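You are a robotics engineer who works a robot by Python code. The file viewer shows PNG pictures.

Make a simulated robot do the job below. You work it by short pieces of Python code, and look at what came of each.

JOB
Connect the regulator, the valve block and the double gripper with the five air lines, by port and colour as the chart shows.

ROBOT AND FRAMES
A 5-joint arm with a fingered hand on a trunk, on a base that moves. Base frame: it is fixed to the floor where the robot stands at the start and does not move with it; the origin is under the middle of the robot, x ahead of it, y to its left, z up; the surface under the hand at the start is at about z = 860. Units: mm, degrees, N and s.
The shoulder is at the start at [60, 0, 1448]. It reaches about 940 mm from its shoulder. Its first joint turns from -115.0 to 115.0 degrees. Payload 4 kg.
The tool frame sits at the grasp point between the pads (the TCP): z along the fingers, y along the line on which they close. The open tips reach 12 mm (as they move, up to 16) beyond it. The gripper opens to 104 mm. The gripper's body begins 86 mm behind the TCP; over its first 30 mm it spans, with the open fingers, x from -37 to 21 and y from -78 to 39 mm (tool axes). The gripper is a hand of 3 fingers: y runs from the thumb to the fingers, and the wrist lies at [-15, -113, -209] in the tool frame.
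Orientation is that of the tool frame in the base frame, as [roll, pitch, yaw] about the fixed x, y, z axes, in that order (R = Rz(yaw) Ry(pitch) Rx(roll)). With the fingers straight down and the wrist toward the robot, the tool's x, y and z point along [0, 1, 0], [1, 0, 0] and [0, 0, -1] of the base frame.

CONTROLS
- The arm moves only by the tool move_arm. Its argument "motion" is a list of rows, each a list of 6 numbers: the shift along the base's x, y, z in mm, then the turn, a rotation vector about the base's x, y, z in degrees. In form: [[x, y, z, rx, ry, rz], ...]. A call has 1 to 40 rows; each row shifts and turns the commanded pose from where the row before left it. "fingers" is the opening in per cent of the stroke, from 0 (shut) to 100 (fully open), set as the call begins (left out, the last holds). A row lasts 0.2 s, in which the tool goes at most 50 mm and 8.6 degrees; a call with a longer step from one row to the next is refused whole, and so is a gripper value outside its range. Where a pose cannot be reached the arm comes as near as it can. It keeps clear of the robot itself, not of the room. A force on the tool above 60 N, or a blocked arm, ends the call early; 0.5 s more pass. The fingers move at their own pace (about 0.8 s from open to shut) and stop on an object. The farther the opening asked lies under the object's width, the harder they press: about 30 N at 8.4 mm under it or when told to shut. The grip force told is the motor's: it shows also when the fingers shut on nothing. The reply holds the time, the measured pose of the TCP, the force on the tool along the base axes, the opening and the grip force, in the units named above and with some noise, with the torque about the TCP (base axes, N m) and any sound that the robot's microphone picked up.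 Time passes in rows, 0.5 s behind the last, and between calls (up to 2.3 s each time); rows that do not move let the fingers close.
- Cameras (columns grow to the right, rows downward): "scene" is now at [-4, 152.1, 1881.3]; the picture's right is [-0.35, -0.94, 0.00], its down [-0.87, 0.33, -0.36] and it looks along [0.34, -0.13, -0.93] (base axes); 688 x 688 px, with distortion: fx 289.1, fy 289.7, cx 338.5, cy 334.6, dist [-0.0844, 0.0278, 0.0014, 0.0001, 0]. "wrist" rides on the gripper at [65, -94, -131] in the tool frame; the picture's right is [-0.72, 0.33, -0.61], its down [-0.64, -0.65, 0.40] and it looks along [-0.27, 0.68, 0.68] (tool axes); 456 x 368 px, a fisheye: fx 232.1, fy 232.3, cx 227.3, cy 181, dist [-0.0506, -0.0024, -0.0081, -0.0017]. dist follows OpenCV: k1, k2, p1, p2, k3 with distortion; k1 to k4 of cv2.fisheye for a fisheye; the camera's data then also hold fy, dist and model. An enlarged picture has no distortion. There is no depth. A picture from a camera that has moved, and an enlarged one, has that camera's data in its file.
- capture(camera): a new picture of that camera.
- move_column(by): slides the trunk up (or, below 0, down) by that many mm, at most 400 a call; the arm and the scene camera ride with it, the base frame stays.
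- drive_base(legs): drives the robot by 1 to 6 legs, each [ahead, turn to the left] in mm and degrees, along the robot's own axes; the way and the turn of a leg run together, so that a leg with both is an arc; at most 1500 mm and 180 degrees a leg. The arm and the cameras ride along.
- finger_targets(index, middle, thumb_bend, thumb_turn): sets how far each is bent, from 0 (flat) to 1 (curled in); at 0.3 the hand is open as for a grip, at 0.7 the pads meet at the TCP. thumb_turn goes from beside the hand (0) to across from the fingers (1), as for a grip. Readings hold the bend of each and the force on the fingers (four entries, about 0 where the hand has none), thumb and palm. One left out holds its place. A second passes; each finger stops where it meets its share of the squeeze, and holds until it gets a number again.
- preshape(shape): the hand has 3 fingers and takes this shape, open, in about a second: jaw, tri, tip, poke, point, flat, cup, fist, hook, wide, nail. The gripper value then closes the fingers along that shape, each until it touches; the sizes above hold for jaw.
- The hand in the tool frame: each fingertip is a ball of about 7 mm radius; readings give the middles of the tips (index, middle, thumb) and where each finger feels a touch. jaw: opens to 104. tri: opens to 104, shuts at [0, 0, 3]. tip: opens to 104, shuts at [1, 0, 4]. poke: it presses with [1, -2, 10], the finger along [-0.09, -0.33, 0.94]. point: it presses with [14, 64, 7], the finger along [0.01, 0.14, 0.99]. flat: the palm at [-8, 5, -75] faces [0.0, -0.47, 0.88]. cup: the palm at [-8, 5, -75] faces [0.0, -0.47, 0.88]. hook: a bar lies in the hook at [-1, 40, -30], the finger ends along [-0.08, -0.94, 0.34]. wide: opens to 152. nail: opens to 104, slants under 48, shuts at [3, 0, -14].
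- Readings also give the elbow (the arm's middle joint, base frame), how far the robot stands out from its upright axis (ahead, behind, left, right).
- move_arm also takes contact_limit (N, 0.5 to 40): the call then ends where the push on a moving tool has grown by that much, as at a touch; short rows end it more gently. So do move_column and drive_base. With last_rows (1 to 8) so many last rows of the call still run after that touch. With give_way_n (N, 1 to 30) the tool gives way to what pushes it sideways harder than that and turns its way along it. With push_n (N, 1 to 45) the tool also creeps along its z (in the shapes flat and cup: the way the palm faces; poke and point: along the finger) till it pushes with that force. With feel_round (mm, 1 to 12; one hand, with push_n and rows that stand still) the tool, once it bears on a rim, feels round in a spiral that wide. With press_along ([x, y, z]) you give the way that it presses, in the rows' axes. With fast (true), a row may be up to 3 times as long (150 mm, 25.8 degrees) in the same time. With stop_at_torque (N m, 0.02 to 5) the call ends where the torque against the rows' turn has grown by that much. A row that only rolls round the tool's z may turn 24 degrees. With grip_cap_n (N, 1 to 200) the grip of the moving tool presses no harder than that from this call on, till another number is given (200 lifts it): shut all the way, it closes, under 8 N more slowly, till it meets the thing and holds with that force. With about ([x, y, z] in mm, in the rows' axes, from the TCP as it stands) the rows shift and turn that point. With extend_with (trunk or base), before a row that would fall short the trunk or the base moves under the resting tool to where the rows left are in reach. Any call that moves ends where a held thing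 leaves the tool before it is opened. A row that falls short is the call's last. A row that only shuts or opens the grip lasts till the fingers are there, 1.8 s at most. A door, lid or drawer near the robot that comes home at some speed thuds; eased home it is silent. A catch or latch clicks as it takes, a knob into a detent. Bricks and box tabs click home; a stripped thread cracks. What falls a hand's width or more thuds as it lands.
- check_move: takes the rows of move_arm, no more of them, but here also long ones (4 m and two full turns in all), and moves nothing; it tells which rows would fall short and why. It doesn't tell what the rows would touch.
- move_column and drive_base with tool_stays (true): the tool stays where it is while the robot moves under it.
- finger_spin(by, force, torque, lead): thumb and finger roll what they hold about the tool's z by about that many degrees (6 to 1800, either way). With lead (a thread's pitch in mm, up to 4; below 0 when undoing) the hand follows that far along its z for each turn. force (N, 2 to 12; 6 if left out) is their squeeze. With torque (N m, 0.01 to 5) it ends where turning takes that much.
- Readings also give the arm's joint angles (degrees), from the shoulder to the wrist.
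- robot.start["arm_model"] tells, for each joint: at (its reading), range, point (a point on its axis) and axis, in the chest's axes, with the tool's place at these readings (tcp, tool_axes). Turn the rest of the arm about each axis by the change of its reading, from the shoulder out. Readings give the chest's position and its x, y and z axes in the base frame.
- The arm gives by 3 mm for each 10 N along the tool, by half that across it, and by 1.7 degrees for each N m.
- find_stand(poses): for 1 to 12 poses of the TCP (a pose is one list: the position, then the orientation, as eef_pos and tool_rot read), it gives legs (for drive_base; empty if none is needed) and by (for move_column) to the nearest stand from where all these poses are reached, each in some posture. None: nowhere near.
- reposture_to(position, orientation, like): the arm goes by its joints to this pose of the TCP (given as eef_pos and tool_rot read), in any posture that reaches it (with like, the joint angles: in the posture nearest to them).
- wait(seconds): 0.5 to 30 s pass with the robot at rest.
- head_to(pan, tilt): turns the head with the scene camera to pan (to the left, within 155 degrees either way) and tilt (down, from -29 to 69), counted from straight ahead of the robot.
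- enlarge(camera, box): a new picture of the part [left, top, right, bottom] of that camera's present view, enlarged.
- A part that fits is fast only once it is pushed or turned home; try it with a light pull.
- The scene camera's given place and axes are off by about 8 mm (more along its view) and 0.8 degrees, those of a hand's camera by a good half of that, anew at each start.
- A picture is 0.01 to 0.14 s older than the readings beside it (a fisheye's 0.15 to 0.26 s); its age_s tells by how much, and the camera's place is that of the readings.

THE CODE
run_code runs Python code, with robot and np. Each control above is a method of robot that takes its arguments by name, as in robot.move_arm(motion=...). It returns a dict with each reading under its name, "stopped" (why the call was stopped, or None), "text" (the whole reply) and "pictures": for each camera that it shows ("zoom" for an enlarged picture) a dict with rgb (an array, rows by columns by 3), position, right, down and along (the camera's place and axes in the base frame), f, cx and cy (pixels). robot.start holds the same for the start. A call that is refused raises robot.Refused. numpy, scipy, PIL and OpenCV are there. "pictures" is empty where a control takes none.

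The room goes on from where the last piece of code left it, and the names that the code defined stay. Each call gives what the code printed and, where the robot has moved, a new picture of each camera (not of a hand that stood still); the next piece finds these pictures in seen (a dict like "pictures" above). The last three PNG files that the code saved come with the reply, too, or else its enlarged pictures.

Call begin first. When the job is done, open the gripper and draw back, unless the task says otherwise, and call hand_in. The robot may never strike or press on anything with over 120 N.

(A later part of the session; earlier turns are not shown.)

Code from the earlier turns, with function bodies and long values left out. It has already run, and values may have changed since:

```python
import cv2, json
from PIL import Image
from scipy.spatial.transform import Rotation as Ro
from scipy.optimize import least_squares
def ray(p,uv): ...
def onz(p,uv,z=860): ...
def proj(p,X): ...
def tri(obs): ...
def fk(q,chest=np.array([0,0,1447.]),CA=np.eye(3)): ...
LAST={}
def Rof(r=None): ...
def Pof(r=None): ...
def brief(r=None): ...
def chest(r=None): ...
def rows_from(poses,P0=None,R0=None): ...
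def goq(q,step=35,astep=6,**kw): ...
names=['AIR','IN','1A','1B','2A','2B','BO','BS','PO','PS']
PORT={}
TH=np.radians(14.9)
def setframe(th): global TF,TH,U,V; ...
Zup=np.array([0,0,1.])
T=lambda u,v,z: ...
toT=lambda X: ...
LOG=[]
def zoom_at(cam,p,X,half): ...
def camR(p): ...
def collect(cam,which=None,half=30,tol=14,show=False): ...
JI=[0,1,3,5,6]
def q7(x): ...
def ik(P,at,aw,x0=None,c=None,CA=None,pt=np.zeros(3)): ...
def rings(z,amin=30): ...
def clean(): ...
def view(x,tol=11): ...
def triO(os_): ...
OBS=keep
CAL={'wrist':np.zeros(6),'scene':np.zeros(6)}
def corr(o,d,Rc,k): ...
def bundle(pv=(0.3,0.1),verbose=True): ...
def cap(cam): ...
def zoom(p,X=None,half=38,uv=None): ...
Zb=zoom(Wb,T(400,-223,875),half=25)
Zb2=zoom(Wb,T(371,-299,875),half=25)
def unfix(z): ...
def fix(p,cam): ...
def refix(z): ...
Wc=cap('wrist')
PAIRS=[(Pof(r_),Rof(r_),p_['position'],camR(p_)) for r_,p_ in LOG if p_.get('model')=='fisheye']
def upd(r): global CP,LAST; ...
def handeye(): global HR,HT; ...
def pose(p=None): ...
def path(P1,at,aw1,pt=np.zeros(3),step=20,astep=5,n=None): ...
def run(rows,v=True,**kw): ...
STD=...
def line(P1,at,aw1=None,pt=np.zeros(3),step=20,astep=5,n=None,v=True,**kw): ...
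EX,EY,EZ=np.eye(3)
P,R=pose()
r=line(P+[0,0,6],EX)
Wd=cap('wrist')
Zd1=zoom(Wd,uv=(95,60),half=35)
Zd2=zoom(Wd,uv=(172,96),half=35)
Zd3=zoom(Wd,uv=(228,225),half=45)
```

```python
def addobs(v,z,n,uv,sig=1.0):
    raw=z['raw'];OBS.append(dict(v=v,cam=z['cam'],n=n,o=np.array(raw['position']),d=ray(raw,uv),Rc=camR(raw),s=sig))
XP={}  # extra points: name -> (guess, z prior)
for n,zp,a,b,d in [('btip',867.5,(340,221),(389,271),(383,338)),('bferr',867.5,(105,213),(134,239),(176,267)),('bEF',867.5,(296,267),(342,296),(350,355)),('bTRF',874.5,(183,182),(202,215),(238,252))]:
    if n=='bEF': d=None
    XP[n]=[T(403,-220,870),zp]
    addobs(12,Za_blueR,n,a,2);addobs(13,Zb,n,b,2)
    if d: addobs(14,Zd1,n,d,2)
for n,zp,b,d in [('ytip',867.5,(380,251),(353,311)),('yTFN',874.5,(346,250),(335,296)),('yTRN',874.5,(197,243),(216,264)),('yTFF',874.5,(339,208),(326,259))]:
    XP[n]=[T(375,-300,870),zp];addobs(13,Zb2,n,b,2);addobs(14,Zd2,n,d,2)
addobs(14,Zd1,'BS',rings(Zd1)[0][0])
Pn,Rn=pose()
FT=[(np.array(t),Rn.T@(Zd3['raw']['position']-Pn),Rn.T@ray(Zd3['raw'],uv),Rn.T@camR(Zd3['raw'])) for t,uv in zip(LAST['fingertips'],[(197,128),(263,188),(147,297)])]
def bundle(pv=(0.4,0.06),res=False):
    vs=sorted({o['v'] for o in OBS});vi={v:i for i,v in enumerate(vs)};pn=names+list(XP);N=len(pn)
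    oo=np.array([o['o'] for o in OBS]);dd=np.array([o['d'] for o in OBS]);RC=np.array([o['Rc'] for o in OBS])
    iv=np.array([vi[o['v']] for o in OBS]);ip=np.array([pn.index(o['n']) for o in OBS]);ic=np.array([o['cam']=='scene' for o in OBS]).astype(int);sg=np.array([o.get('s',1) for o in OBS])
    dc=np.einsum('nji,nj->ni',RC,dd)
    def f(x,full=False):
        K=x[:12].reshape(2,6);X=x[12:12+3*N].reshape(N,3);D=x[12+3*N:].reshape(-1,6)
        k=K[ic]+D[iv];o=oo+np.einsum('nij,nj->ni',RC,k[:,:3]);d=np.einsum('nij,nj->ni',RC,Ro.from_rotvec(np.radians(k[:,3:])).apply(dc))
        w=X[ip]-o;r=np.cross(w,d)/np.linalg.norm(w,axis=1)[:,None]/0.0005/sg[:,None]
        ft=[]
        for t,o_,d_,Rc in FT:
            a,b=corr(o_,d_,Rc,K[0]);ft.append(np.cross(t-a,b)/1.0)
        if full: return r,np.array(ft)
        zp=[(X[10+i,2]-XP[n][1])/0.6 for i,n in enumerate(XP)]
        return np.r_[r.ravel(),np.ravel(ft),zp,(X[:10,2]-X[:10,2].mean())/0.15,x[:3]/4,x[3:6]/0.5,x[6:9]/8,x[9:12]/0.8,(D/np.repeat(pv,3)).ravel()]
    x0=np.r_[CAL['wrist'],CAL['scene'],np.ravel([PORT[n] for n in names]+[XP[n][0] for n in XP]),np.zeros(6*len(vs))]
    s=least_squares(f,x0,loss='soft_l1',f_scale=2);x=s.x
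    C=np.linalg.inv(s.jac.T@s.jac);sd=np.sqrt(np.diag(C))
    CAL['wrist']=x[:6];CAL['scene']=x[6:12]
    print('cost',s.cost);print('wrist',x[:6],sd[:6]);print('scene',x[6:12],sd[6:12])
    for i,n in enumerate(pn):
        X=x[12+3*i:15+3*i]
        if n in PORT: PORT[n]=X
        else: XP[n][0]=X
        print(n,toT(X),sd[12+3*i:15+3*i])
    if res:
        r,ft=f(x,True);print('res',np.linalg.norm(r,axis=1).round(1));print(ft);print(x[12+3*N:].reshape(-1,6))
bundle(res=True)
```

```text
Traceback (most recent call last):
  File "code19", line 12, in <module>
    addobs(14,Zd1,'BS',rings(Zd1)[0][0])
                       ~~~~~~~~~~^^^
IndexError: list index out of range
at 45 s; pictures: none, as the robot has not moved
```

```python
addobs(14,Zd1,'BS',(398,42.5),1.5)
Pn,Rn=pose()
FT=[(np.array(t),Rn.T@(Zd3['raw']['position']-Pn),Rn.T@ray(Zd3['raw'],uv),Rn.T@camR(Zd3['raw'])) for t,uv in zip(LAST['fingertips'],[(197,128),(263,188),(147,297)])]
def bundle(pv=(0.4,0.06),res=False):
    vs=sorted({o['v'] for o in OBS});vi={v:i for i,v in enumerate(vs)};pn=names+list(XP);N=len(pn)
    oo=np.array([o['o'] for o in OBS]);dd=np.array([o['d'] for o in OBS]);RC=np.array([o['Rc'] for o in OBS])
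    iv=np.array([vi[o['v']] for o in OBS]);ip=np.array([pn.index(o['n']) for o in OBS]);ic=np.array([o['cam']=='scene' for o in OBS]).astype(int);sg=np.array([o.get('s',1) for o in OBS])
    dc=np.einsum('nji,nj->ni',RC,dd)
    def f(x,full=False):
        K=x[:12].reshape(2,6);X=x[12:12+3*N].reshape(N,3);D=x[12+3*N:].reshape(-1,6)
        k=K[ic]+D[iv];o=oo+np.einsum('nij,nj->ni',RC,k[:,:3]);d=np.einsum('nij,nj->ni',RC,Ro.from_rotvec(np.radians(k[:,3:])).apply(dc))
        w=X[ip]-o;r=np.cross(w,d)/np.linalg.norm(w,axis=1)[:,None]/0.0005/sg[:,None]
        ft=[]
        for t,o_,d_,Rc in FT:
            a,b=corr(o_,d_,Rc,K[0]);ft.append(np.cross(t-a,b)/1.0)
        if full: return r,np.array(ft)
        zp=[(X[10+i,2]-XP[n][1])/0.6 for i,n in enumerate(XP)]
        return np.r_[r.ravel(),np.ravel(ft),zp,(X[:10,2]-X[:10,2].mean())/0.15,x[:3]/4,x[3:6]/0.5,x[6:9]/8,x[9:12]/0.8,(D/np.repeat(pv,3)).ravel()]
    x0=np.r_[CAL['wrist'],CAL['scene'],np.ravel([PORT[n] for n in names]+[XP[n][0] for n in XP]),np.zeros(6*len(vs))]
    s=least_squares(f,x0,loss='soft_l1',f_scale=2);x=s.x
    C=np.linalg.inv(s.jac.T@s.jac);sd=np.sqrt(np.diag(C))
    CAL['wrist']=x[:6];CAL['scene']=x[6:12]
    print('cost',s.cost);print('wrist',x[:6],sd[:6]);print('scene',x[6:12],sd[6:12])
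    for i,n in enumerate(pn):
        X=x[12+3*i:15+3*i]
        if n in PORT: PORT[n]=X
        else: XP[n][0]=X
        print(n,toT(X),sd[12+3*i:15+3*i])
    if res:
        r,ft=f(x,True);print('res',np.linalg.norm(r,axis=1).round(1));print(ft);print(x[12+3*N:].reshape(-1,6))
bundle(res=True)
```

```text
cost 54.1332418957832
wrist [-0.64  1.26  0.61  0.01  0.42  0.06] [0.39 0.42 0.38 0.06 0.07 0.06]
scene [-4.37  6.12 -0.48 -0.74 -0.38 -0.55] [6.   7.11 1.99 0.38 0.32 0.14]
AIR [454.8  232.51 910.87] [0.57 0.53 0.42]
IN [456.05 112.57 910.86] [0.52 0.45 0.42]
1A [456.76  62.74 910.81] [0.49 0.41 0.42]
1B [457.2   22.7  910.86] [0.48 0.39 0.41]
2A [457.86 -27.28 910.86] [0.48 0.38 0.41]
2B [458.27 -67.27 910.92] [0.49 0.37 0.41]
BO [ 459.96 -200.11  910.89] [0.54 0.41 0.4 ]
BS [ 460.49 -244.27  910.86] [0.56 0.44 0.39]
PO [ 461.27 -310.44  910.9 ] [0.65 0.51 0.4 ]
PS [ 461.88 -354.51  910.87] [0.69 0.57 0.41]
btip [ 404.81 -245.06  867.83] [0.59 0.46 0.45]
bferr [ 403.31 -202.08  867.27] [0.54 0.41 0.43]
bEF [ 396.1  -235.8   867.59] [0.57 0.47 0.52]
bTRF [ 407.05 -212.24  874.49] [0.55 0.42 0.41]
ytip [ 375.27 -324.26  867.77] [0.72 0.62 0.53]
yTFN [ 371.38 -314.04  874.46] [0.69 0.59 0.5 ]
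yTRN [ 370.83 -290.08  874.46] [0.67 0.52 0.5 ]
yTFF [ 379.09 -314.49  874.46] [0.71 0.58 0.5 ]
res [0.2 0.3 0.  0.1 0.1 0.1 0.3 0.2 0.2 0.3 1.  0.1 0.3 0.6 0.3 0.8 0.6 0.5 0.3 0.4 0.5 0.3 0.3 0.6 0.7 0.3 0.4 0.2 0.4 0.3 0.3 0.4 0.2 0.9 0.5 0.4 0.2 0.6 0.6
 0.6 0.3 0.4 0.3 0.3 0.4 0.2 0.1 0.4 0.4 0.4 0.2 0.4 0.2 0.3 0.2 0.8 0.4 0.8 0.6 0.3 0.6 0.2 0.3 0.2 0.3 0.5 2.2 1.9 0.6 0.4 0.8 1.1 1.  0.3 0.4 0.4 0.5 0.5
 0.1 0.1 0.6 0.4 0.1 0.1 1.1]
[[-0.52 -0.53  0.2 ]
 [ 0.17 -0.32  0.36]
 [ 0.48  1.05 -0.39]]
[[-0.01  0.01 -0.   -0.   -0.   -0.  ]
 [ 1.1   2.11  0.29 -0.17  0.26 -0.04]
 [-0.21 -0.18  0.16  0.03 -0.03 -0.  ]
 [-0.11  0.25 -0.11 -0.03 -0.02 -0.  ]
 [ 0.05 -0.82 -0.36  0.04 -0.02  0.12]
 [ 0.06 -0.76 -0.35  0.05 -0.03  0.14]
 [-0.12 -0.    0.56  0.02  0.02 -0.04]
 [-0.23 -0.2  -1.22  0.03 -0.07 -0.01]
 [-0.26  0.15  0.12 -0.01 -0.03 -0.03]
 [ 0.44 -0.06 -0.25  0.    0.07  0.01]
 [-0.25  0.3   0.19  0.   -0.01 -0.05]
 [ 0.15 -0.01  0.35 -0.02  0.03  0.02]
 [-0.18  0.18  0.15 -0.01 -0.02 -0.03]]
at 45 s; pictures: none, as the robot has not moved
```

```python
A=np.array([PORT[n] for n in names]);k=np.polyfit(A[:,1],A[:,0],1);setframe(np.arctan(-k[0]));print(np.degrees(TH))
for n in names: print(n,toT(PORT[n]))
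ZT=860.7
P,R=pose()
r=line([P[0],P[1],1000],EX,step=30)
r=goq(q7([30,62,135,-50,0]))
r=upd(robot.drive_base(legs=[[-280,0]]));print(r['text'])
```

```text
15.596586753822338
AIR [457.59 226.97 910.87]
IN [457.38 107.02 910.86]
1A [457.49  57.18 910.81]
1B [457.44  17.14 910.86]
2A [457.5  -32.84 910.86]
2B [457.42 -72.83 910.92]
BO [ 457.49 -205.69  910.89]
BS [ 457.49 -249.85  910.86]
PO [ 457.46 -316.02  910.9 ]
PS [ 457.54 -360.1   910.87]
t 46.3 P [329.2, -232.4, 1000.0] rot [178.7, 6.3, 55.7] F [0.0, 0.0, 0.8] open 15.8 grip 0.0 q [42.2, 65.9, 134.2, -58.9, -10.0]  
   T [ 255.63 -312.73  999.37]
t 47.4 P [370.1, -160.9, 1007.8] rot [-176.2, 0.0, 60.0] F [0.0, 0.4, 0.6] open 15.8 grip 0.1 q [30.0, 62.1, 134.8, -50.1, 0.0]  
clock: 49.4
eef_pos: [97.2, -159.4, 1007.0]
tool_rot: [-176.0, 0.0, 60.3]
contact_force: [-0.9, 0.2, -0.2]
ft_torque: [0.02, -0.02, -0.02]
opening: 15.8
gripper_force: 0.1
shape: jaw
bend: [0.65, 0.64, 0.64, 1.0]
finger forces: [0.0, 0.0, 0.1, 0.0, 0.0, 0.0]
fingertips: [[5.6, 14.8, 3.7], [-10.8, 15.4, 4.2], [-0.2, -15.2, 2.9]]
joint angles: [29.9, 62.1, 0.0, 134.9, 0.0, -50.2, 0.1]
elbow: [60.5, -158.9, 1575.3]
trunk travel left (down, up): [-961.0, 29.0]
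robot x, y, heading: [-271.5, 1.1, 0.2]
stands out: [419.0, 286.0, 326.0, 326.0]
chest position: [-273.5, -0.6, 1447.1]
chest axes: [[1.0, 0.0041, -0.0011], [-0.0041, 1.0, 0.0], [0.0011, 0.0, 1.0]]
head pan, tilt: [-20.5, 68.7]
at 49 s; pictures: scene, wrist
```

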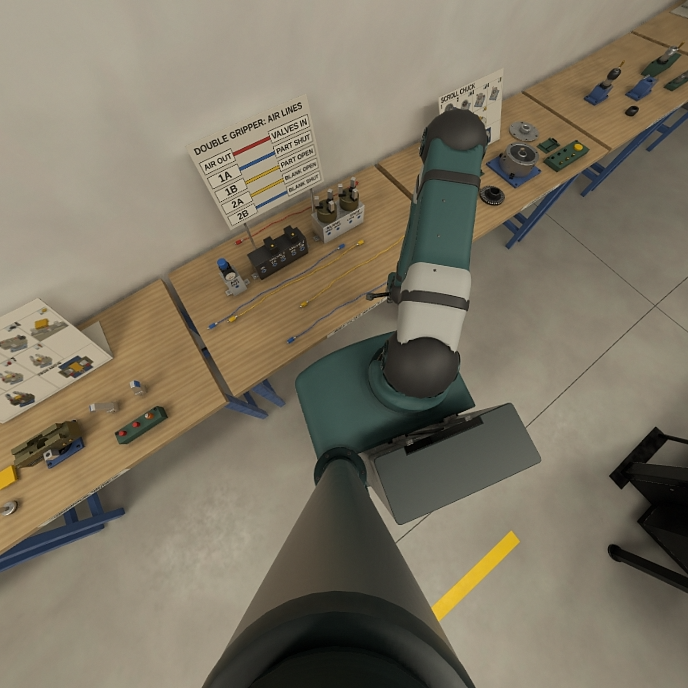

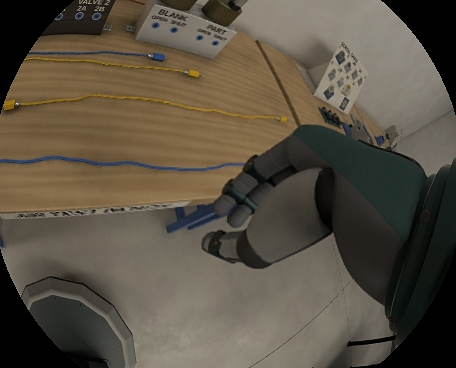

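```python
from PIL import ImageDraw
def ortho(ps,z,ur,vr,res=1.0,grid=100,fn=None):
    us=np.arange(ur[1],ur[0],-res);vs=np.arange(vr[1],vr[0],-res)
    UU,VV=np.meshgrid(us,vs,indexing='ij');X=UU.reshape(-1,1)*U+VV.reshape(-1,1)*V+z*Zup
    out=np.zeros(UU.shape+(3,),np.uint8)
    for p in (ps if isinstance(ps,list) else [ps]):
        uv=proj(p,X).reshape(UU.shape+(2,)).astype(np.float32);h,w=p['rgb'].shape[:2]
        ok=(uv[...,0]>=0)&(uv[...,0]<w-1)&(uv[...,1]>=0)&(uv[...,1]<h-1)&(((X-p['position'])@p['along']).reshape(UU.shape)>0)
        im=cv2.remap(np.ascontiguousarray(p['rgb']),uv[...,0],uv[...,1],cv2.INTER_LINEAR);out[ok]=im[ok]
    I=Image.fromarray(out);d=ImageDraw.Draw(I,'RGBA')
    if grid:
        for u in np.arange(np.ceil(ur[0]/grid)*grid,ur[1],grid): y=(ur[1]-u)/res;d.line([0,y,I.width,y],fill=(255,255,255,60));d.text((2,y),str(int(u)),fill=(255,255,255))
        for v in np.arange(np.ceil(vr[0]/grid)*grid,vr[1],grid): x=(vr[1]-v)/res;d.line([x,0,x,I.height],fill=(255,255,255,60));d.text((x+2,2),str(int(v)),fill=(255,255,255))
    if fn: I.save(fn)
    return I
S=cap('scene');W=cap('wrist')
zs=[zoom(S,T(400,v,865),half=60) for v in (300,0,-300,-550)]
ortho([S]+zs,865,(50,800),(-720,520),1.0,fn='top.png')
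ortho([S,W],0,(-700,800),(-900,700),2.0,fn='floor.png')
z=zoom(W,uv=(95,208),half=90);Image.fromarray(z['rgb']).save('lab.png')
```

```text
at 49 s; pictures: top.png, floor.png, lab.png
```

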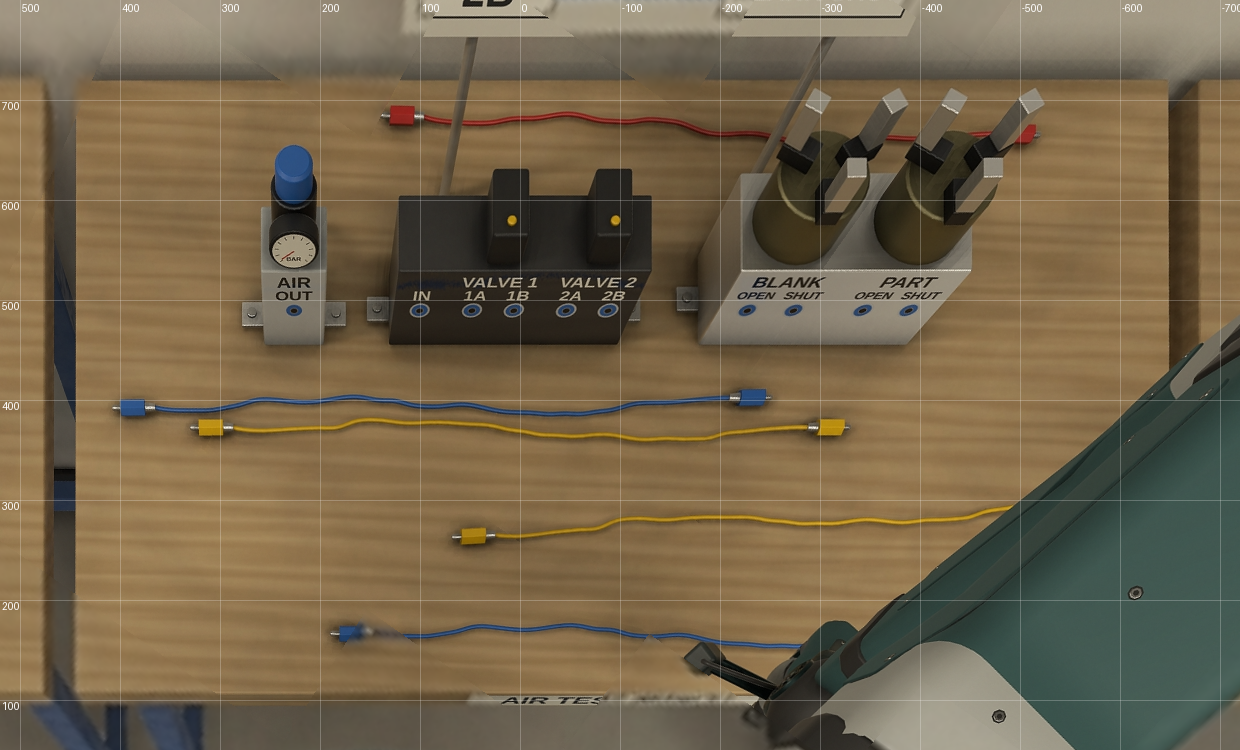

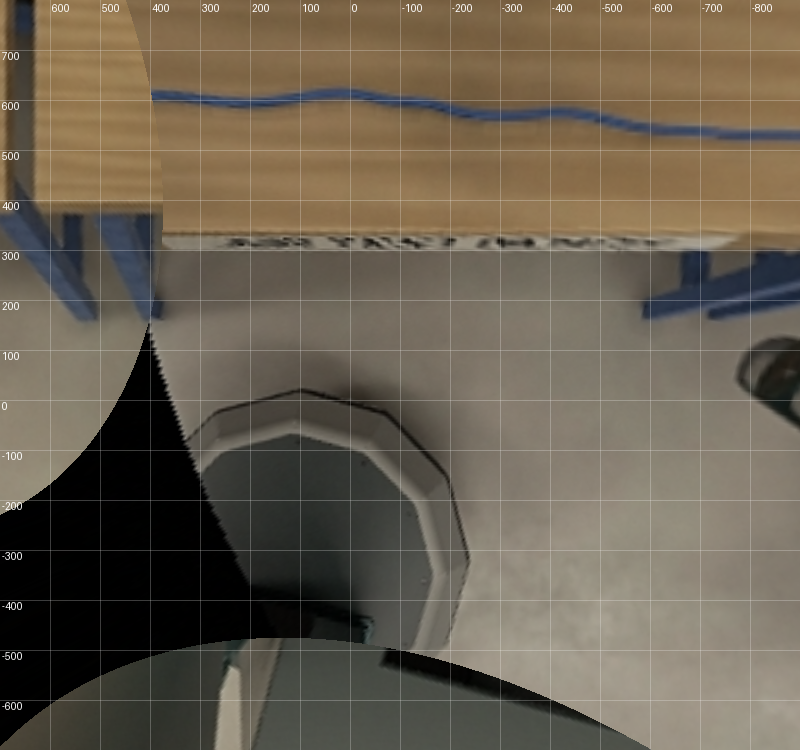

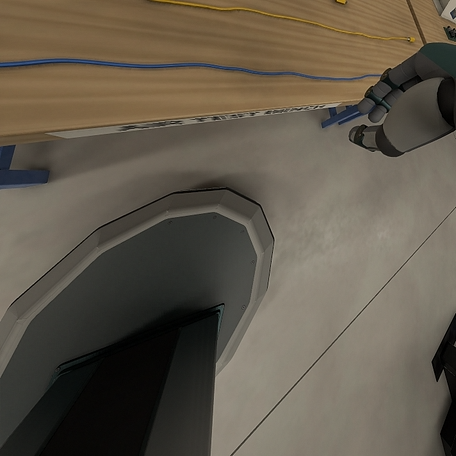

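```python
def basepose():
    c,CA=chest();t=toT(c);return t[0],t[1],np.degrees(np.arctan2(CA[1,0],CA[0,0])-TH)
wrap=lambda a:(a+180)%360-180
def goto(u,v,h=0,back=None,**kw):
    u0,v0,h0=basepose();d=np.hypot(u-u0,v-v0);a=np.degrees(np.arctan2(v-v0,u-u0))
    if back is None: back=abs(wrap(a-h0))+abs(wrap(h-a))>abs(wrap(a+180-h0))+abs(wrap(h-a-180))
    if back: a=wrap(a+180);d=-d
    legs=[[0,float(wrap(a-h0))],[float(d),0],[0,float(wrap(h-a))]]
    legs=[l for l in legs if abs(l[0])>1 or abs(l[1])>0.5];print(legs)
    r=upd(robot.drive_base(legs=legs,**kw));brief(r);print('base',np.round(basepose(),1));return r
print(basepose())
r=goto(-170,-165,0)
```

```text
(np.float64(-263.5906605403569), np.float64(72.95597080361784), np.float64(-15.361675374099564))
[[0, -53.16807287334173], [255.69954200481578, 0], [0, 68.52974824744129]]
t 56.4 P [275.8, -262.1, 1007.2] rot [-176.2, -0.2, 75.0] F [0.7, 0.0, 0.1] open 15.8 grip 0.1 q [29.8, 62.1, 134.8, -50.2, 0.2]  
base [-174.4 -161.9   -0.5]
at 56 s; pictures: scene, wrist
```

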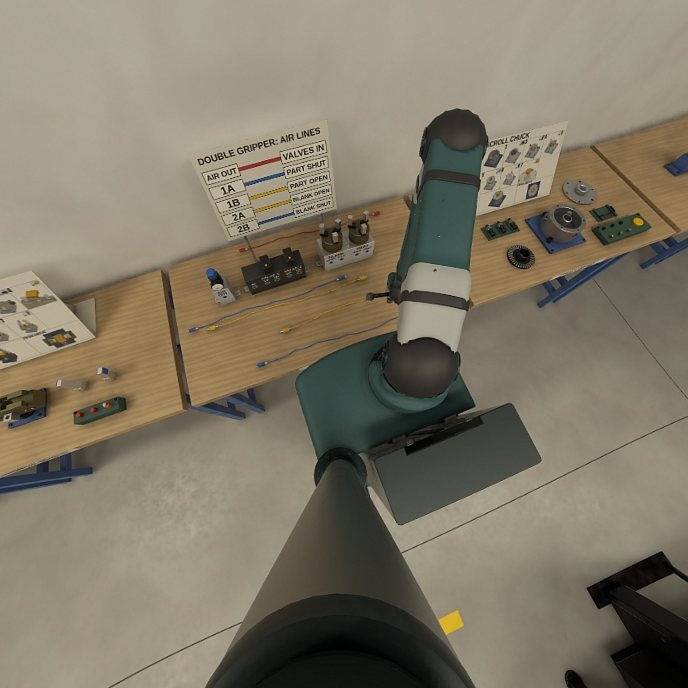

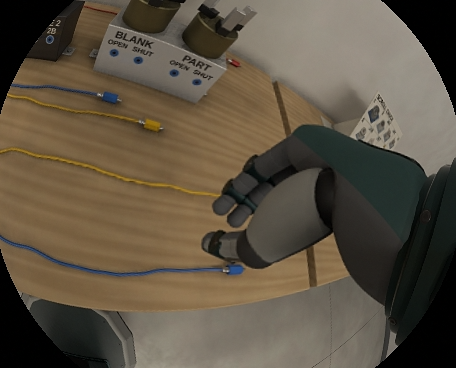

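```python
def portcheck(which,cam='wrist',half=25):
    p=cap(cam);out={}
    for n in which:
        uv=proj(p,PORT[n]);h,w=p['rgb'].shape[:2]
        if not(5<uv[0]<w-5 and 5<uv[1]<h-5): continue
        z=zoom(p,PORT[n],half=half)
        for c,ax,an in rings(z):
            d=ray(z,c);t=((PORT[n]-z['position'])@U)/(d@U);e=toT(z['position']+t*d-PORT[n])
            if np.linalg.norm(e)<12: out[n]=e;print(n,'dv,dz',e[1:])
    return out
portcheck(['2B','BO','BS','PO','PS'])
al=np.radians(12);at=np.array([-np.cos(al),0,np.sin(al)])
x,e=ik(T(300,-300,960),at,U,x0=[15,70,120,-10,90]);print(x,e);P,R=fk(q7(x),*chest());print(TF.T@R)
x2,e=ik(PORT['PS']-18*U,at,U,x0=x);print(x2,e);P,R=fk(q7(x2),*chest());print(TF.T@R)
```

```text
2B dv,dz [ 6.32 -1.27]
BO dv,dz [ 5.7  -0.19]
BS dv,dz [5.83 0.25]
PO dv,dz [6.08 0.77]
PS dv,dz [6.45 1.15]
[  23.01  154.17    2.5  -114.5   110.66] 110.30994199843082
[[-0.78  0.26  0.57]
 [-0.05 -0.93  0.36]
 [ 0.63  0.26  0.73]]
[ 23.67 143.38  12.3  -97.1  116.47] 173.40656324165693
[[-0.61  0.34  0.71]
 [-0.22 -0.94  0.27]
 [ 0.76  0.01  0.65]]
at 56 s; pictures: 236_zoom.png, 237_zoom.png, 238_zoom.png
```

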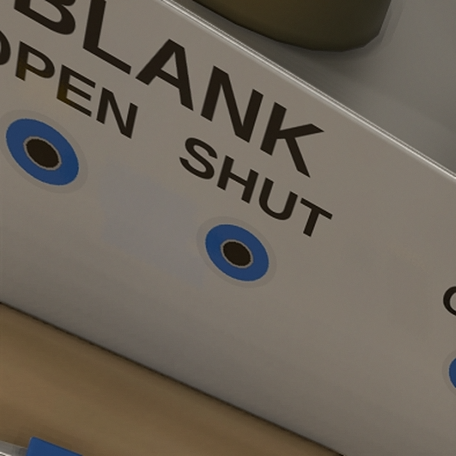

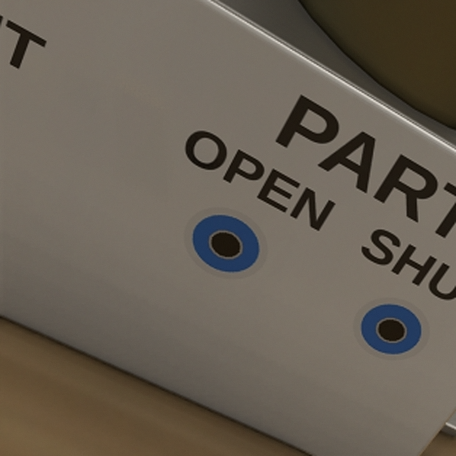

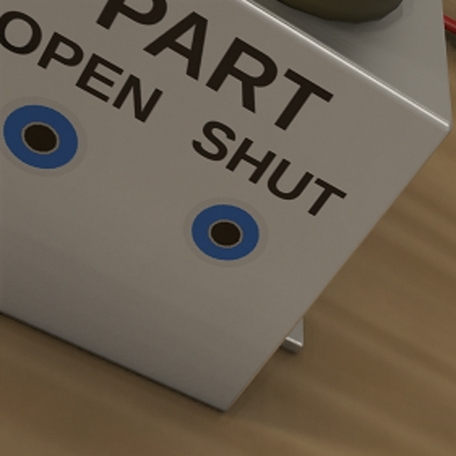

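```python
PT={n:np.array([457.5,toT(PORT[n])[1],910.87]) for n in names}
O=np.zeros(3)
T=lambda u,v,z: O+u*U+v*V+z*Zup
toT=lambda X: (np.array(X)-O)@TF
REG=[]
def sight(which=None,cam='wrist',half=25,tol=14):
    p=cap(cam);got=[]
    for n in which or names:
        uv=proj(p,PORT[n]);h,w=p['rgb'].shape[:2]
        if not(8<uv[0]<w-8 and 8<uv[1]<h-8): continue
        if cam=='wrist' and np.hypot(uv[0]-227,uv[1]-181)>228: continue
        z=zoom(p,PORT[n],half=half)
        for c,ax,an in rings(z):
            d=ray(z,c);t=((PORT[n]-z['position'])@U)/(d@U);e=(z['position']+t*d-PORT[n])@TF
            if np.linalg.norm(e)<tol and 11<max(ax)*t*(d@z['along'])/z['f']*(d@z['along'])**0<30: got.append((n,z['position'],d,e[1:]));break
    return got
def register(which=None,new=False,cam='wrist',tol=14):
    global O,REG
    if new: REG=[]
    got=sight(which,cam,tol=tol);print('before',[(g[0],g[3].round(1).tolist()) for g in got]);REG+=got
    c0=T(457.5,np.mean([PT[g[0]][1] for g in REG]),0);th0=TH;pts=np.array([T(*PT[g[0]]) for g in REG])
    def f(x):
        Q=Ro.from_rotvec([0,0,np.radians(x[2])]);X=Q.apply(pts-c0)+c0+[x[0],x[1],0]
        return np.r_[np.ravel([np.cross(X[i]-g[1],g[2])/0.3 for i,g in enumerate(REG)]),x[:2]/10,x[2]/0.6]
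    s=least_squares(f,np.zeros(3),loss='soft_l1',f_scale=2);x=s.x
    O=Ro.from_rotvec([0,0,np.radians(x[2])]).apply(O-c0)+c0+[x[0],x[1],0];setframe(th0+np.radians(x[2]))
    for n in names: PORT[n]=T(*PT[n])
    print('shift',x,'res',np.linalg.norm(s.fun[:-3].reshape(-1,3),axis=1).round(1)*0.3)
def blank():
    Image.new('RGB',(8,8)).save('blank.png')
register(new=True)
x,e=ik(T(300,-300,960),at,U,x0=[15,70,120,-10,-90]);print(x,e);P,R=fk(q7(x),*chest());print(TF.T@R)
x2,e=ik(PORT['PS']-18*U,at,U,x0=x);print(x2,e);P,R=fk(q7(x2),*chest());print(TF.T@R)
blank()
```

```text
before [('BO', [5.7, -0.2]), ('BS', [5.8, 0.3]), ('PO', [6.1, 0.8]), ('PS', [6.5, 1.2])]
shift [-0.91  5.75  0.58] res [0.12 0.03 0.   0.09]
[  12.2    67.64  107.4    -4.87 -110.79] 0.0003882017128122202
[[-0.98 -0.    0.21]
 [-0.13  0.77 -0.63]
 [-0.16 -0.64 -0.75]]
[  14.78   85.89   65.14   19.03 -113.41] 0.0003882018901770197
[[-0.98 -0.    0.21]
 [-0.13  0.76 -0.63]
 [-0.16 -0.65 -0.75]]
at 56 s; pictures: blank.png
```

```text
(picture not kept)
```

```python
def spheres(o=None):
    h=(LAST['opening'] if o is None else o)/2
    return np.array([(6,h+7,4,7),(-11,h+7,4,7),(0,-h-8,2,9),(8,20+.8*h,-16,8),(-13,20+.8*h,-16,8),(10,28+.6*h,-40,9),(-16,28+.6*h,-40,9),(14,28,-80,10),(-18,28,-80,10),(0,-30-.5*h,-40,14),(-5,-45,-80,22),(-8,-20,-101,29),(-8,10,-101,29),(-8,-50,-101,29),(-15,-55,-135,42),(-15,-85,-172,45),(-15,-113,-209,55),(65,-94,-131,25)],float)
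BOX={'reg':(457.5,518,197,257,0,961),'knob':(455,510,204,250,0,1045),'valve':(457.5,528,-98,133,0,961),'sol1':(467,518,22,52,0,1002),'sol2':(467,518,-68,-38,0,1002),'grip':(457.5,538,-387,-179,0,961),'jaws':(463,535,-375,-190,0,1072),'chart':(590,620,-310,140,1040,1450),'postL':(598,614,68,84,0,1100),'postR':(598,614,-245,-229,0,1100),'wall':(725,2000,-2000,2000,0,3000),'table':(107,720,-2000,2000,0,860.7)}
def clear(P,R,o=None,skip=()):
    s=spheres(o);X=toT(P+s[:,:3]@R.T);best=(1e9,None,None)
    for n,b in BOX.items():
        if n in skip: continue
        lo=np.array(b[0::2]);hi=np.array(b[1::2]);d=np.linalg.norm(np.maximum(0,np.maximum(lo-X,X-hi)),axis=1)-s[:,3];i=d.argmin()
        if d[i]<best[0]: best=(round(float(d[i]),1),n,int(i))
    return best
def jpath(x,step=35,astep=6):
    x0=np.array(LAST['joint angles'],float)[JI];c,CA=chest();n=1
    while True:
        ps=[fk(q7(x0+(np.array(x)-x0)*i/n),c,CA) for i in range(n+1)]
        rows=np.array(rows_from(ps[1:],*ps[0]))
        if np.linalg.norm(rows[:,:3],axis=1).max()<step and np.linalg.norm(rows[:,3:],axis=1).max()<astep: return rows,ps
        n+=1
def gox(x,minclear=15,step=35,astep=6,**kw):
    rows,ps=jpath(x,step,astep);cl=min((clear(*p) for p in ps[1:]),key=lambda a:a[0])
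    if cl[0]<minclear: raise Exception(f'clearance {cl}')
    return run(rows,**kw)
print(clear(*fk(q7(x2),*chest()),o=14))
r=gox(x)
S=cap('scene');P,R=pose()
z=zoom(S,P+[0,0,80],half=50);I=Image.fromarray(z['rgb']);d=ImageDraw.Draw(I)
for s in spheres():
    X=P+R@s[:3];uv=proj(z,X);rr=s[3]*z['f']/((X-z['position'])@z['along']);d.ellipse([uv[0]-rr,uv[1]-rr,uv[0]+rr,uv[1]+rr],outline=(255,0,0))
I.save('hand.png');Image.fromarray(z['rgb']).save('hand2.png')
```

```text
(-5.1, 'jaws', 14)
t 61.3 P [369.5, -202.9, 960.3] rot [-139.4, 9.4, -156.3] F [0.1, 0.1, -0.2] open 15.8 grip 0.1 q [12.2, 67.6, 107.6, -5.3, -110.6]  
   T [ 300.04 -299.19  958.76]
at 61 s; pictures: scene, wrist, hand.png, hand2.png
```

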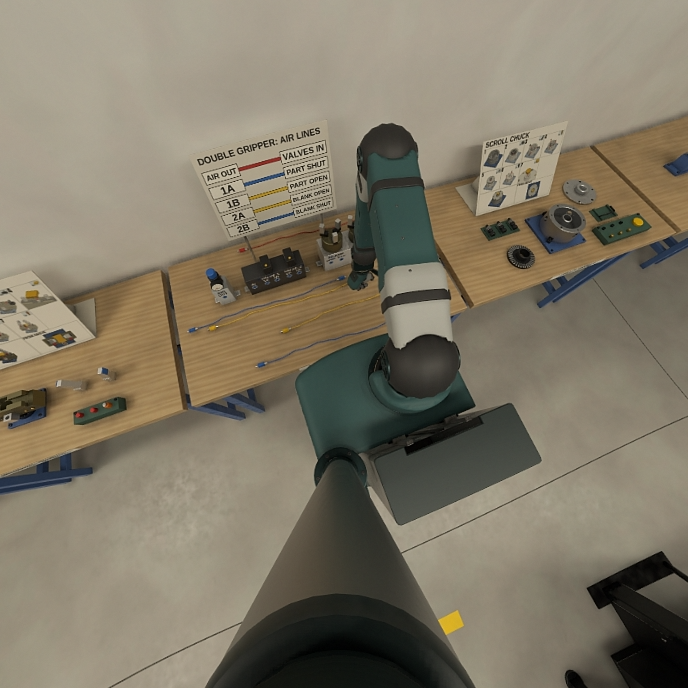

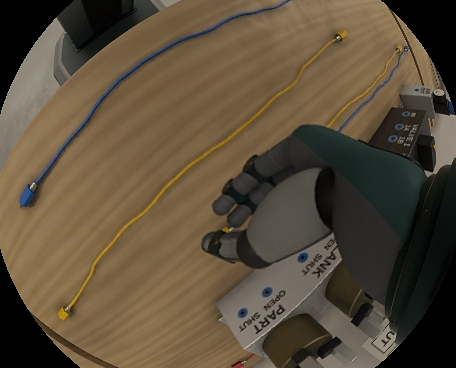

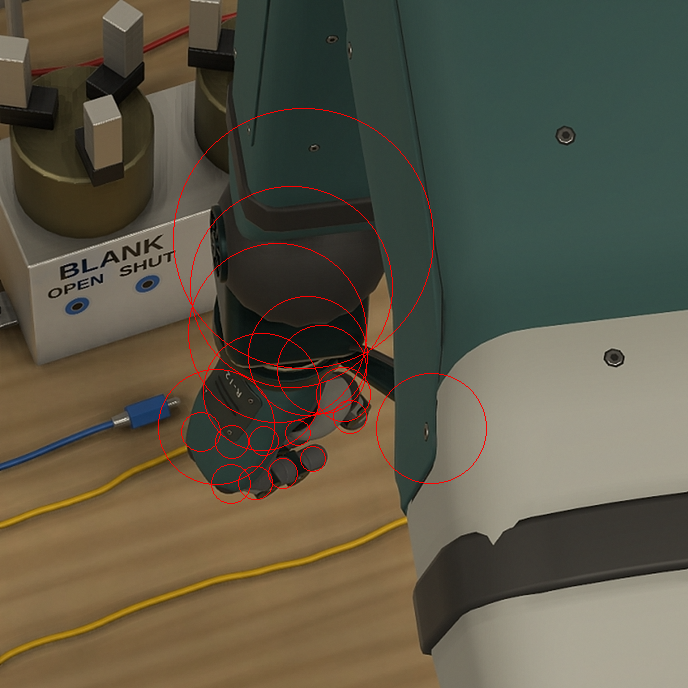

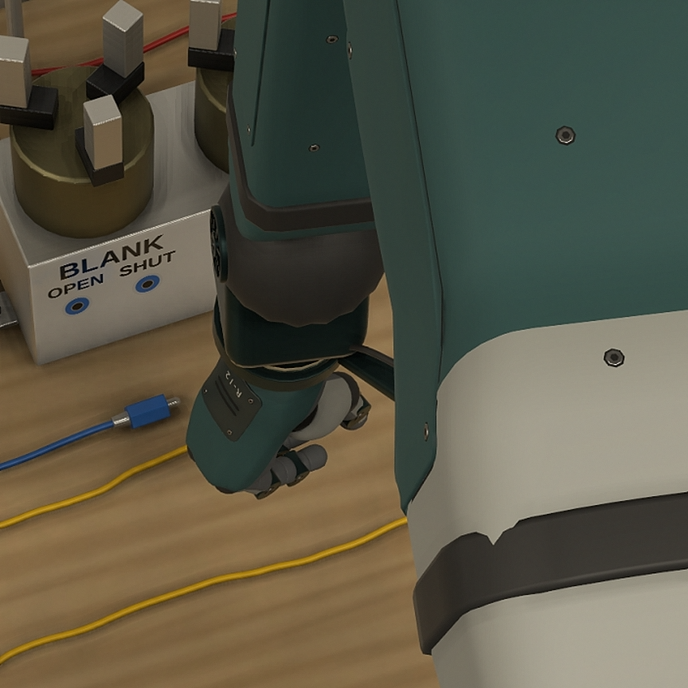

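```python
r=upd(robot.preshape(shape='tip'));print(r['fingertips'],r['bend'],r['opening'])
r=run([[0]*6]*5,fingers=14);print(r['fingertips'],r['bend'])
S=cap('scene');P,R=pose();W=cap('wrist')
z=zoom(S,P+[0,0,20],half=28);Image.fromarray(z['rgb']).save('hand.png')
z=zoom(W,uv=(250,205),half=70);Image.fromarray(z['rgb']).save('hand2.png')
```

```text
[[0.8, 55.7, 2.9], [-9.8, -2.9, -44.8], [-0.3, -59.5, 1.7]] [0.32, 0.91, 0.34, 0.97] 94.5
t 64.9 P [369.5, -202.7, 960.2] rot [-139.4, 9.4, -156.3] F [-0.4, 0.8, -0.7] open 12.4 grip 0.1 q [12.1, 67.7, 107.5, -5.2, -110.5]  
   T [ 300.15 -298.95  958.62]
[[-0.5, 14.4, 5.2], [-7.5, -4.1, -47.5], [0.1, -14.9, 3.4]] [0.63, 0.93, 0.65, 1.0]
at 65 s; pictures: scene, wrist, hand.png, hand2.png
```

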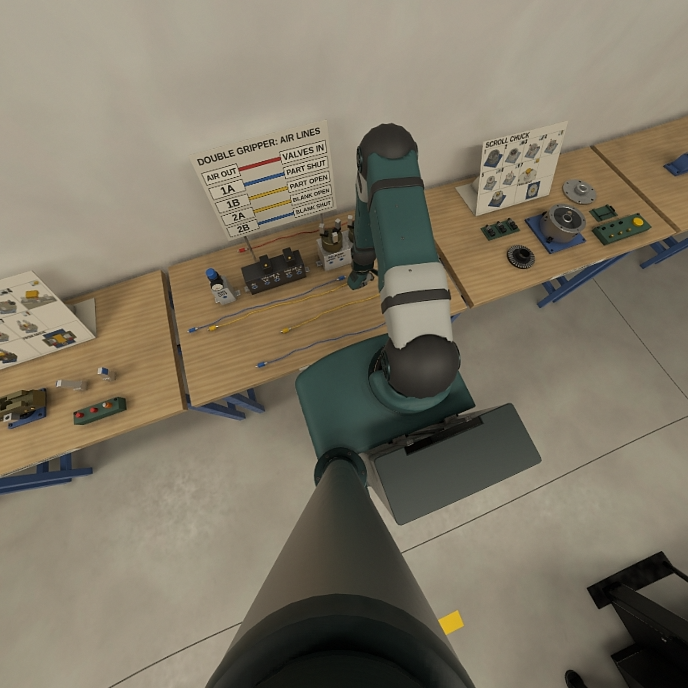

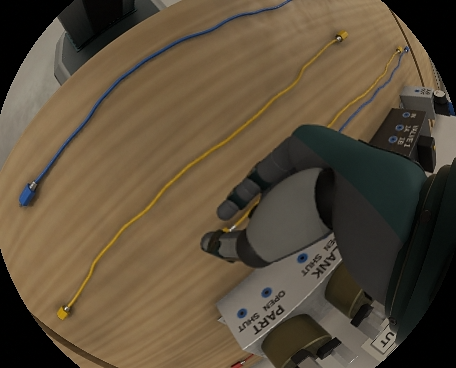

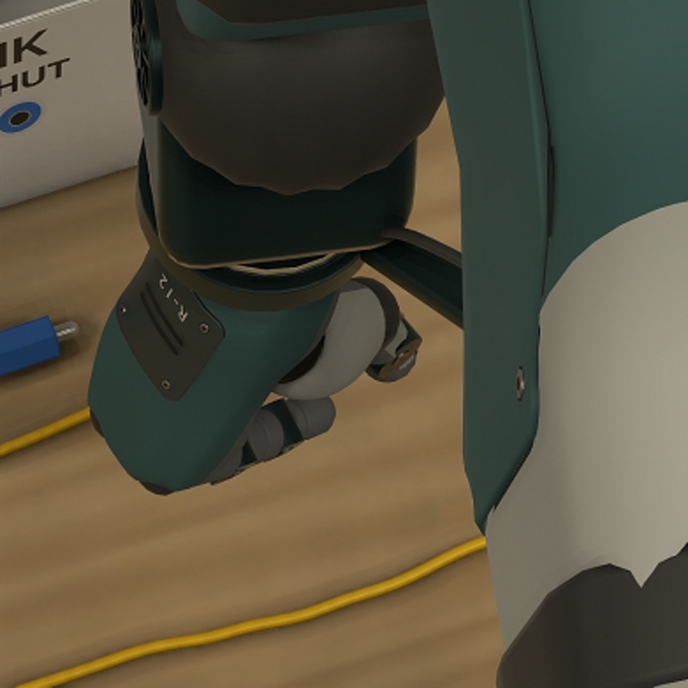

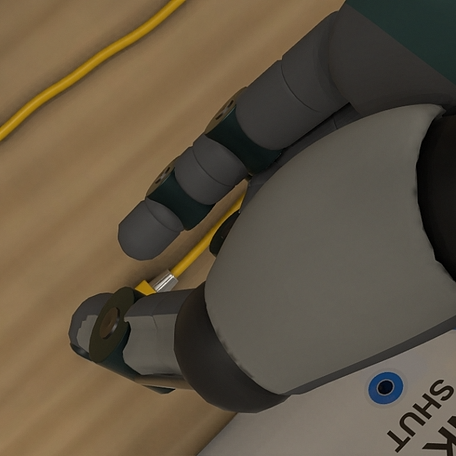

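```python
def spheres(o=None):
    h=(LAST['opening'] if o is None else o)/2
    return np.array([(0,h+7,5,7),(-8,-4,-47,7),(0,-h-8,3,9),(3,16+.8*h,-16,8),(-16,18,-36,8),(8,28+.6*h,-40,9),(-17,32,-45,9),(14,28,-80,10),(-18,28,-80,10),(0,-30-.5*h,-40,14),(-5,-45,-80,22),(-8,-20,-101,29),(-8,10,-101,29),(-8,-50,-101,29),(-15,-62,-141,35),(-15,-85,-172,38),(-15,-113,-209,42),(65,-94,-131,25)],float)
RP=8.08;LP=24.
def cmask(z,col):
    im=cv2.GaussianBlur(z['rgb'].astype(float),(0,0),0.8);R_,G,B=im[...,0],im[...,1],im[...,2]
    if col=='blue': return (B>R_*1.35+4)&(B>G*1.1)
    if col=='yellow': return (B<0.3*R_)&(G>0.55*R_)&(R_>40)
    return (R_>2.0*G)&(R_>40)
def hexpts(c,a,up,roll=0):
    a=a/np.linalg.norm(a);s=np.cross(up,a);s/=np.linalg.norm(s);u2=np.cross(a,s);an=np.radians(np.arange(6)*60+roll)
    ring=np.cos(an)[:,None]*s+np.sin(an)[:,None]*u2
    return np.vstack([c+ring*(RP-.15)+a*(LP/2-.2),c+ring*(RP-.15)-a*(LP/2-.2)])
def drawplug(z,c,a,up=Zup,roll=0,fn='fit.png',extra=()):
    I=Image.fromarray(z['rgb']);d=ImageDraw.Draw(I);uv=proj(z,hexpts(c,a,up,roll))
    for i in range(6):
        for p_,q_ in((i,(i+1)%6),(6+i,6+(i+1)%6),(i,i+6)): d.line([*uv[p_],*uv[q_]],fill=(0,255,0))
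    t=proj(z,[c+22*a,c+12*a,c-12*a,c-22*a]);d.line([*t[0],*t[1]],fill=(255,0,255));d.line([*t[2],*t[3]],fill=(0,255,255))
    for X in extra:
        e=proj(z,X);d.ellipse([e[0]-3,e[1]-3,e[0]+3,e[1]+3],outline=(255,0,0))
    if fn: I.save(fn)
    return I
def fitplug(col,guess,head,cam='wrist',half=32,fn='fit.png',zc=None):
    """guess (u,v), head = direction of the tip in the table frame (deg from u toward v)"""
    zc=zc or ZT+7;p=cap(cam);c=T(guess[0],guess[1],zc);z=zoom(p,c,half=half)
    m=cmask(z,col).astype(np.uint8);sc_=z['f']/((c-z['position'])@z['along']);k=max(3,int(sc_*6.5))|1
    mo=cv2.morphologyEx(m,cv2.MORPH_OPEN,cv2.getStructuringElement(cv2.MORPH_ELLIPSE,(k,k)))
    nl,lab,st,ce=cv2.connectedComponentsWithStats(mo);uv=proj(z,c)
    i=min([i for i in range(1,nl) if st[i,4]>sc_**2*80],key=lambda i:np.linalg.norm(ce[i]-uv))
    m2=m&cv2.dilate((lab==i).astype(np.uint8),cv2.getStructuringElement(cv2.MORPH_ELLIPSE,(k//2*1|1,k//2*1|1)))
    pts=np.argwhere(m2)[:,::-1].astype(float);an=np.radians(np.arange(0,360,10));D=np.stack([np.cos(an),np.sin(an)])
    sup=(pts@D).max(0)+0.3;c0=toT(onz(z,ce[i],zc))
    def mk(x): return T(x[0],x[1],zc),np.cos(np.radians(x[2]))*U+np.sin(np.radians(x[2]))*V
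    f=lambda x:((proj(z,hexpts(*mk(x),Zup))@D).max(0)-sup)/sc_
    s=min((least_squares(f,[c0[0],c0[1],head+dh],loss='soft_l1',f_scale=.4) for dh in(-30,0,30)),key=lambda s:s.cost)
    c,a=mk(s.x);drawplug(z,c,a,fn=fn);print(col,'u,v,head',s.x,'rms',np.sqrt((s.fun**2).mean()).round(2));return c,a
c,a=fitplug('blue',(160,-450),-90)
c2,a2=fitplug('yellow',(300,-570),-90,fn='fit2.png')
```

```text
blue u,v,head [ 163.21 -447.91  -86.41] rms 1.3
yellow u,v,head [ 294.2  -569.99  -72.3 ] rms 3.13
at 65 s; pictures: fit.png, fit2.png
```

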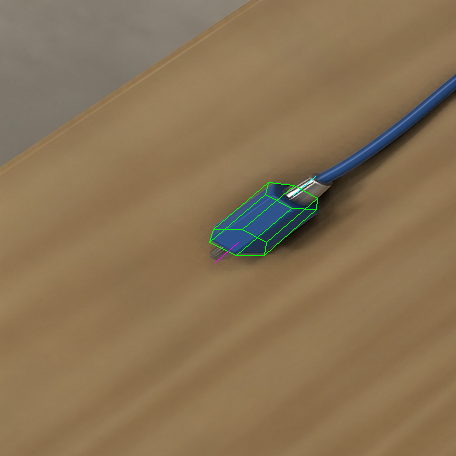

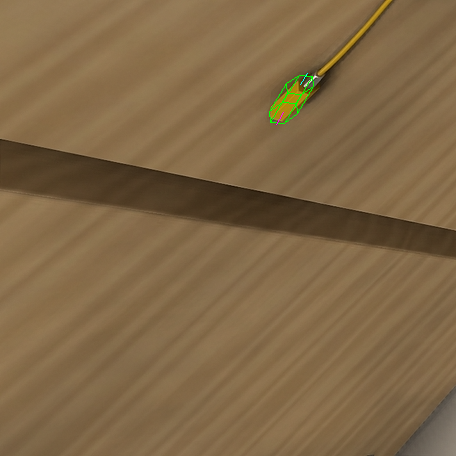

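```python
print('cart',toT(onz(S,(590,590),0)),toT(onz(S,(660,555),600)))
XT=[10,62,135,-50,0]
r=gox(XT)
r=goto(-200,-335,0)
r=gox([-8,66,124,-45,0])
register(new=True,tol=20)
blank()
```

```text
cart [-1395.77 -1001.26    -0.  ] [-1009.84 -1000.87   600.  ]
t 69.2 P [279.8, -141.2, 1006.7] rot [-175.9, 0.1, 95.2] F [-0.6, 0.4, 0.8] open 12.4 grip 0.0 q [10.0, 62.0, 135.0, -49.9, -0.1]  
   T [ 231.26 -214.49 1006.92]
[[0, 82.5604259844323], [-175.6158029183148, 0], [0, -81.43372584138638]]
t 77.6 P [301.5, -314.5, 1006.7] rot [-176.0, 0.1, 95.7] F [1.7, -0.6, 0.6] open 12.4 grip 0.1 q [10.0, 62.0, 135.0, -49.9, -0.2]  
base [-200.1 -337.4   -0.7]
t 78.9 P [324.9, -187.8, 981.7] rot [-178.3, 0.1, 113.5] F [-0.6, -0.6, 0.3] open 12.4 grip 0.0 q [-7.8, 66.1, 124.1, -45.4, -0.2]  
   T [ 262.03 -271.4   982.28]
before [('IN', [-0.8, 0.8]), ('1A', [-0.7, 0.7]), ('1B', [-0.6, 0.7]), ('2A', [-0.6, 0.8]), ('2B', [-0.5, 0.7]), ('BO', [-0.3, 0.7]), ('BS', [-0.1, 0.7])]
shift [0.92 0.25 0.04] res [0.27 0.18 0.15 0.12 0.06 0.24 0.24]
at 79 s; pictures: scene, wrist, blank.png
```

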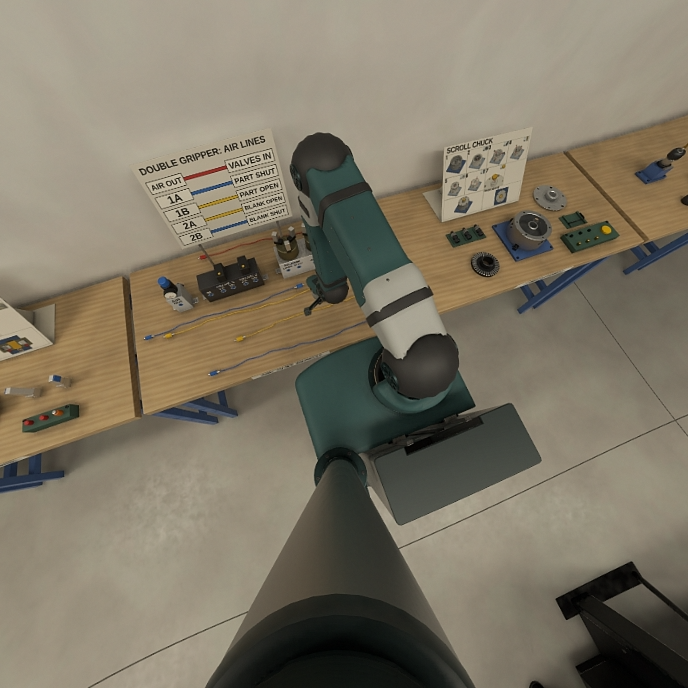

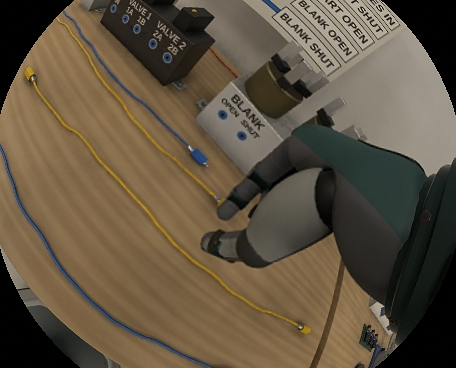

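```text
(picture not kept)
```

```python
GP=np.array([0,0,4.5])
def normal(a):
    n=np.cross(Zup,a);n/=np.linalg.norm(n);return n if n@U>0 else -n
def hoverik(c,a,h,back=2,x0=None,n=None):
    n=normal(a) if n is None else n
    x,e=ik(c-back*a+[0,0,h],EY,n,x0=x0,pt=GP);P,R=fk(q7(x),*chest())
    print('x',x,'err',round(e,2),'plug axis in tool',R.T@a,'alpha',np.degrees(np.arcsin((R.T@a)[2])).round(1),'clear',clear(P,R,30,skip=('table',)));return x
c=T(163.2,-448,ZT+7);a=-V
x=hoverik(c,a,45)
r=gox(x,fingers=32);print(r['fingertips'])
upd(robot.wait(seconds=.5))
c,a=fitplug('blue',(163,-448),-90)
```

```text
x [ 18.59  83.04 125.88 -68.52 -24.37] err 0.0 plug axis in tool [-0.96  0.    0.26] alpha 15.2 clear (251.3, 'grip', 5)
t 80.8 P [279.2, -379.1, 916.3] rot [-179.9, 15.2, 106.5] F [0.3, 0.6, 0.5] open 28.1 grip 0.0 q [18.2, 83.3, 125.8, -68.4, -24.2]  
   T [ 163.29 -442.42  916.08]
[[-0.1, 22.9, 5.2], [-7.5, -4.1, -47.5], [0.3, -23.8, 3.1]]
blue u,v,head [ 161.98 -451.44  -90.24] rms 0.77
at 81 s; pictures: scene, wrist, fit.png
```

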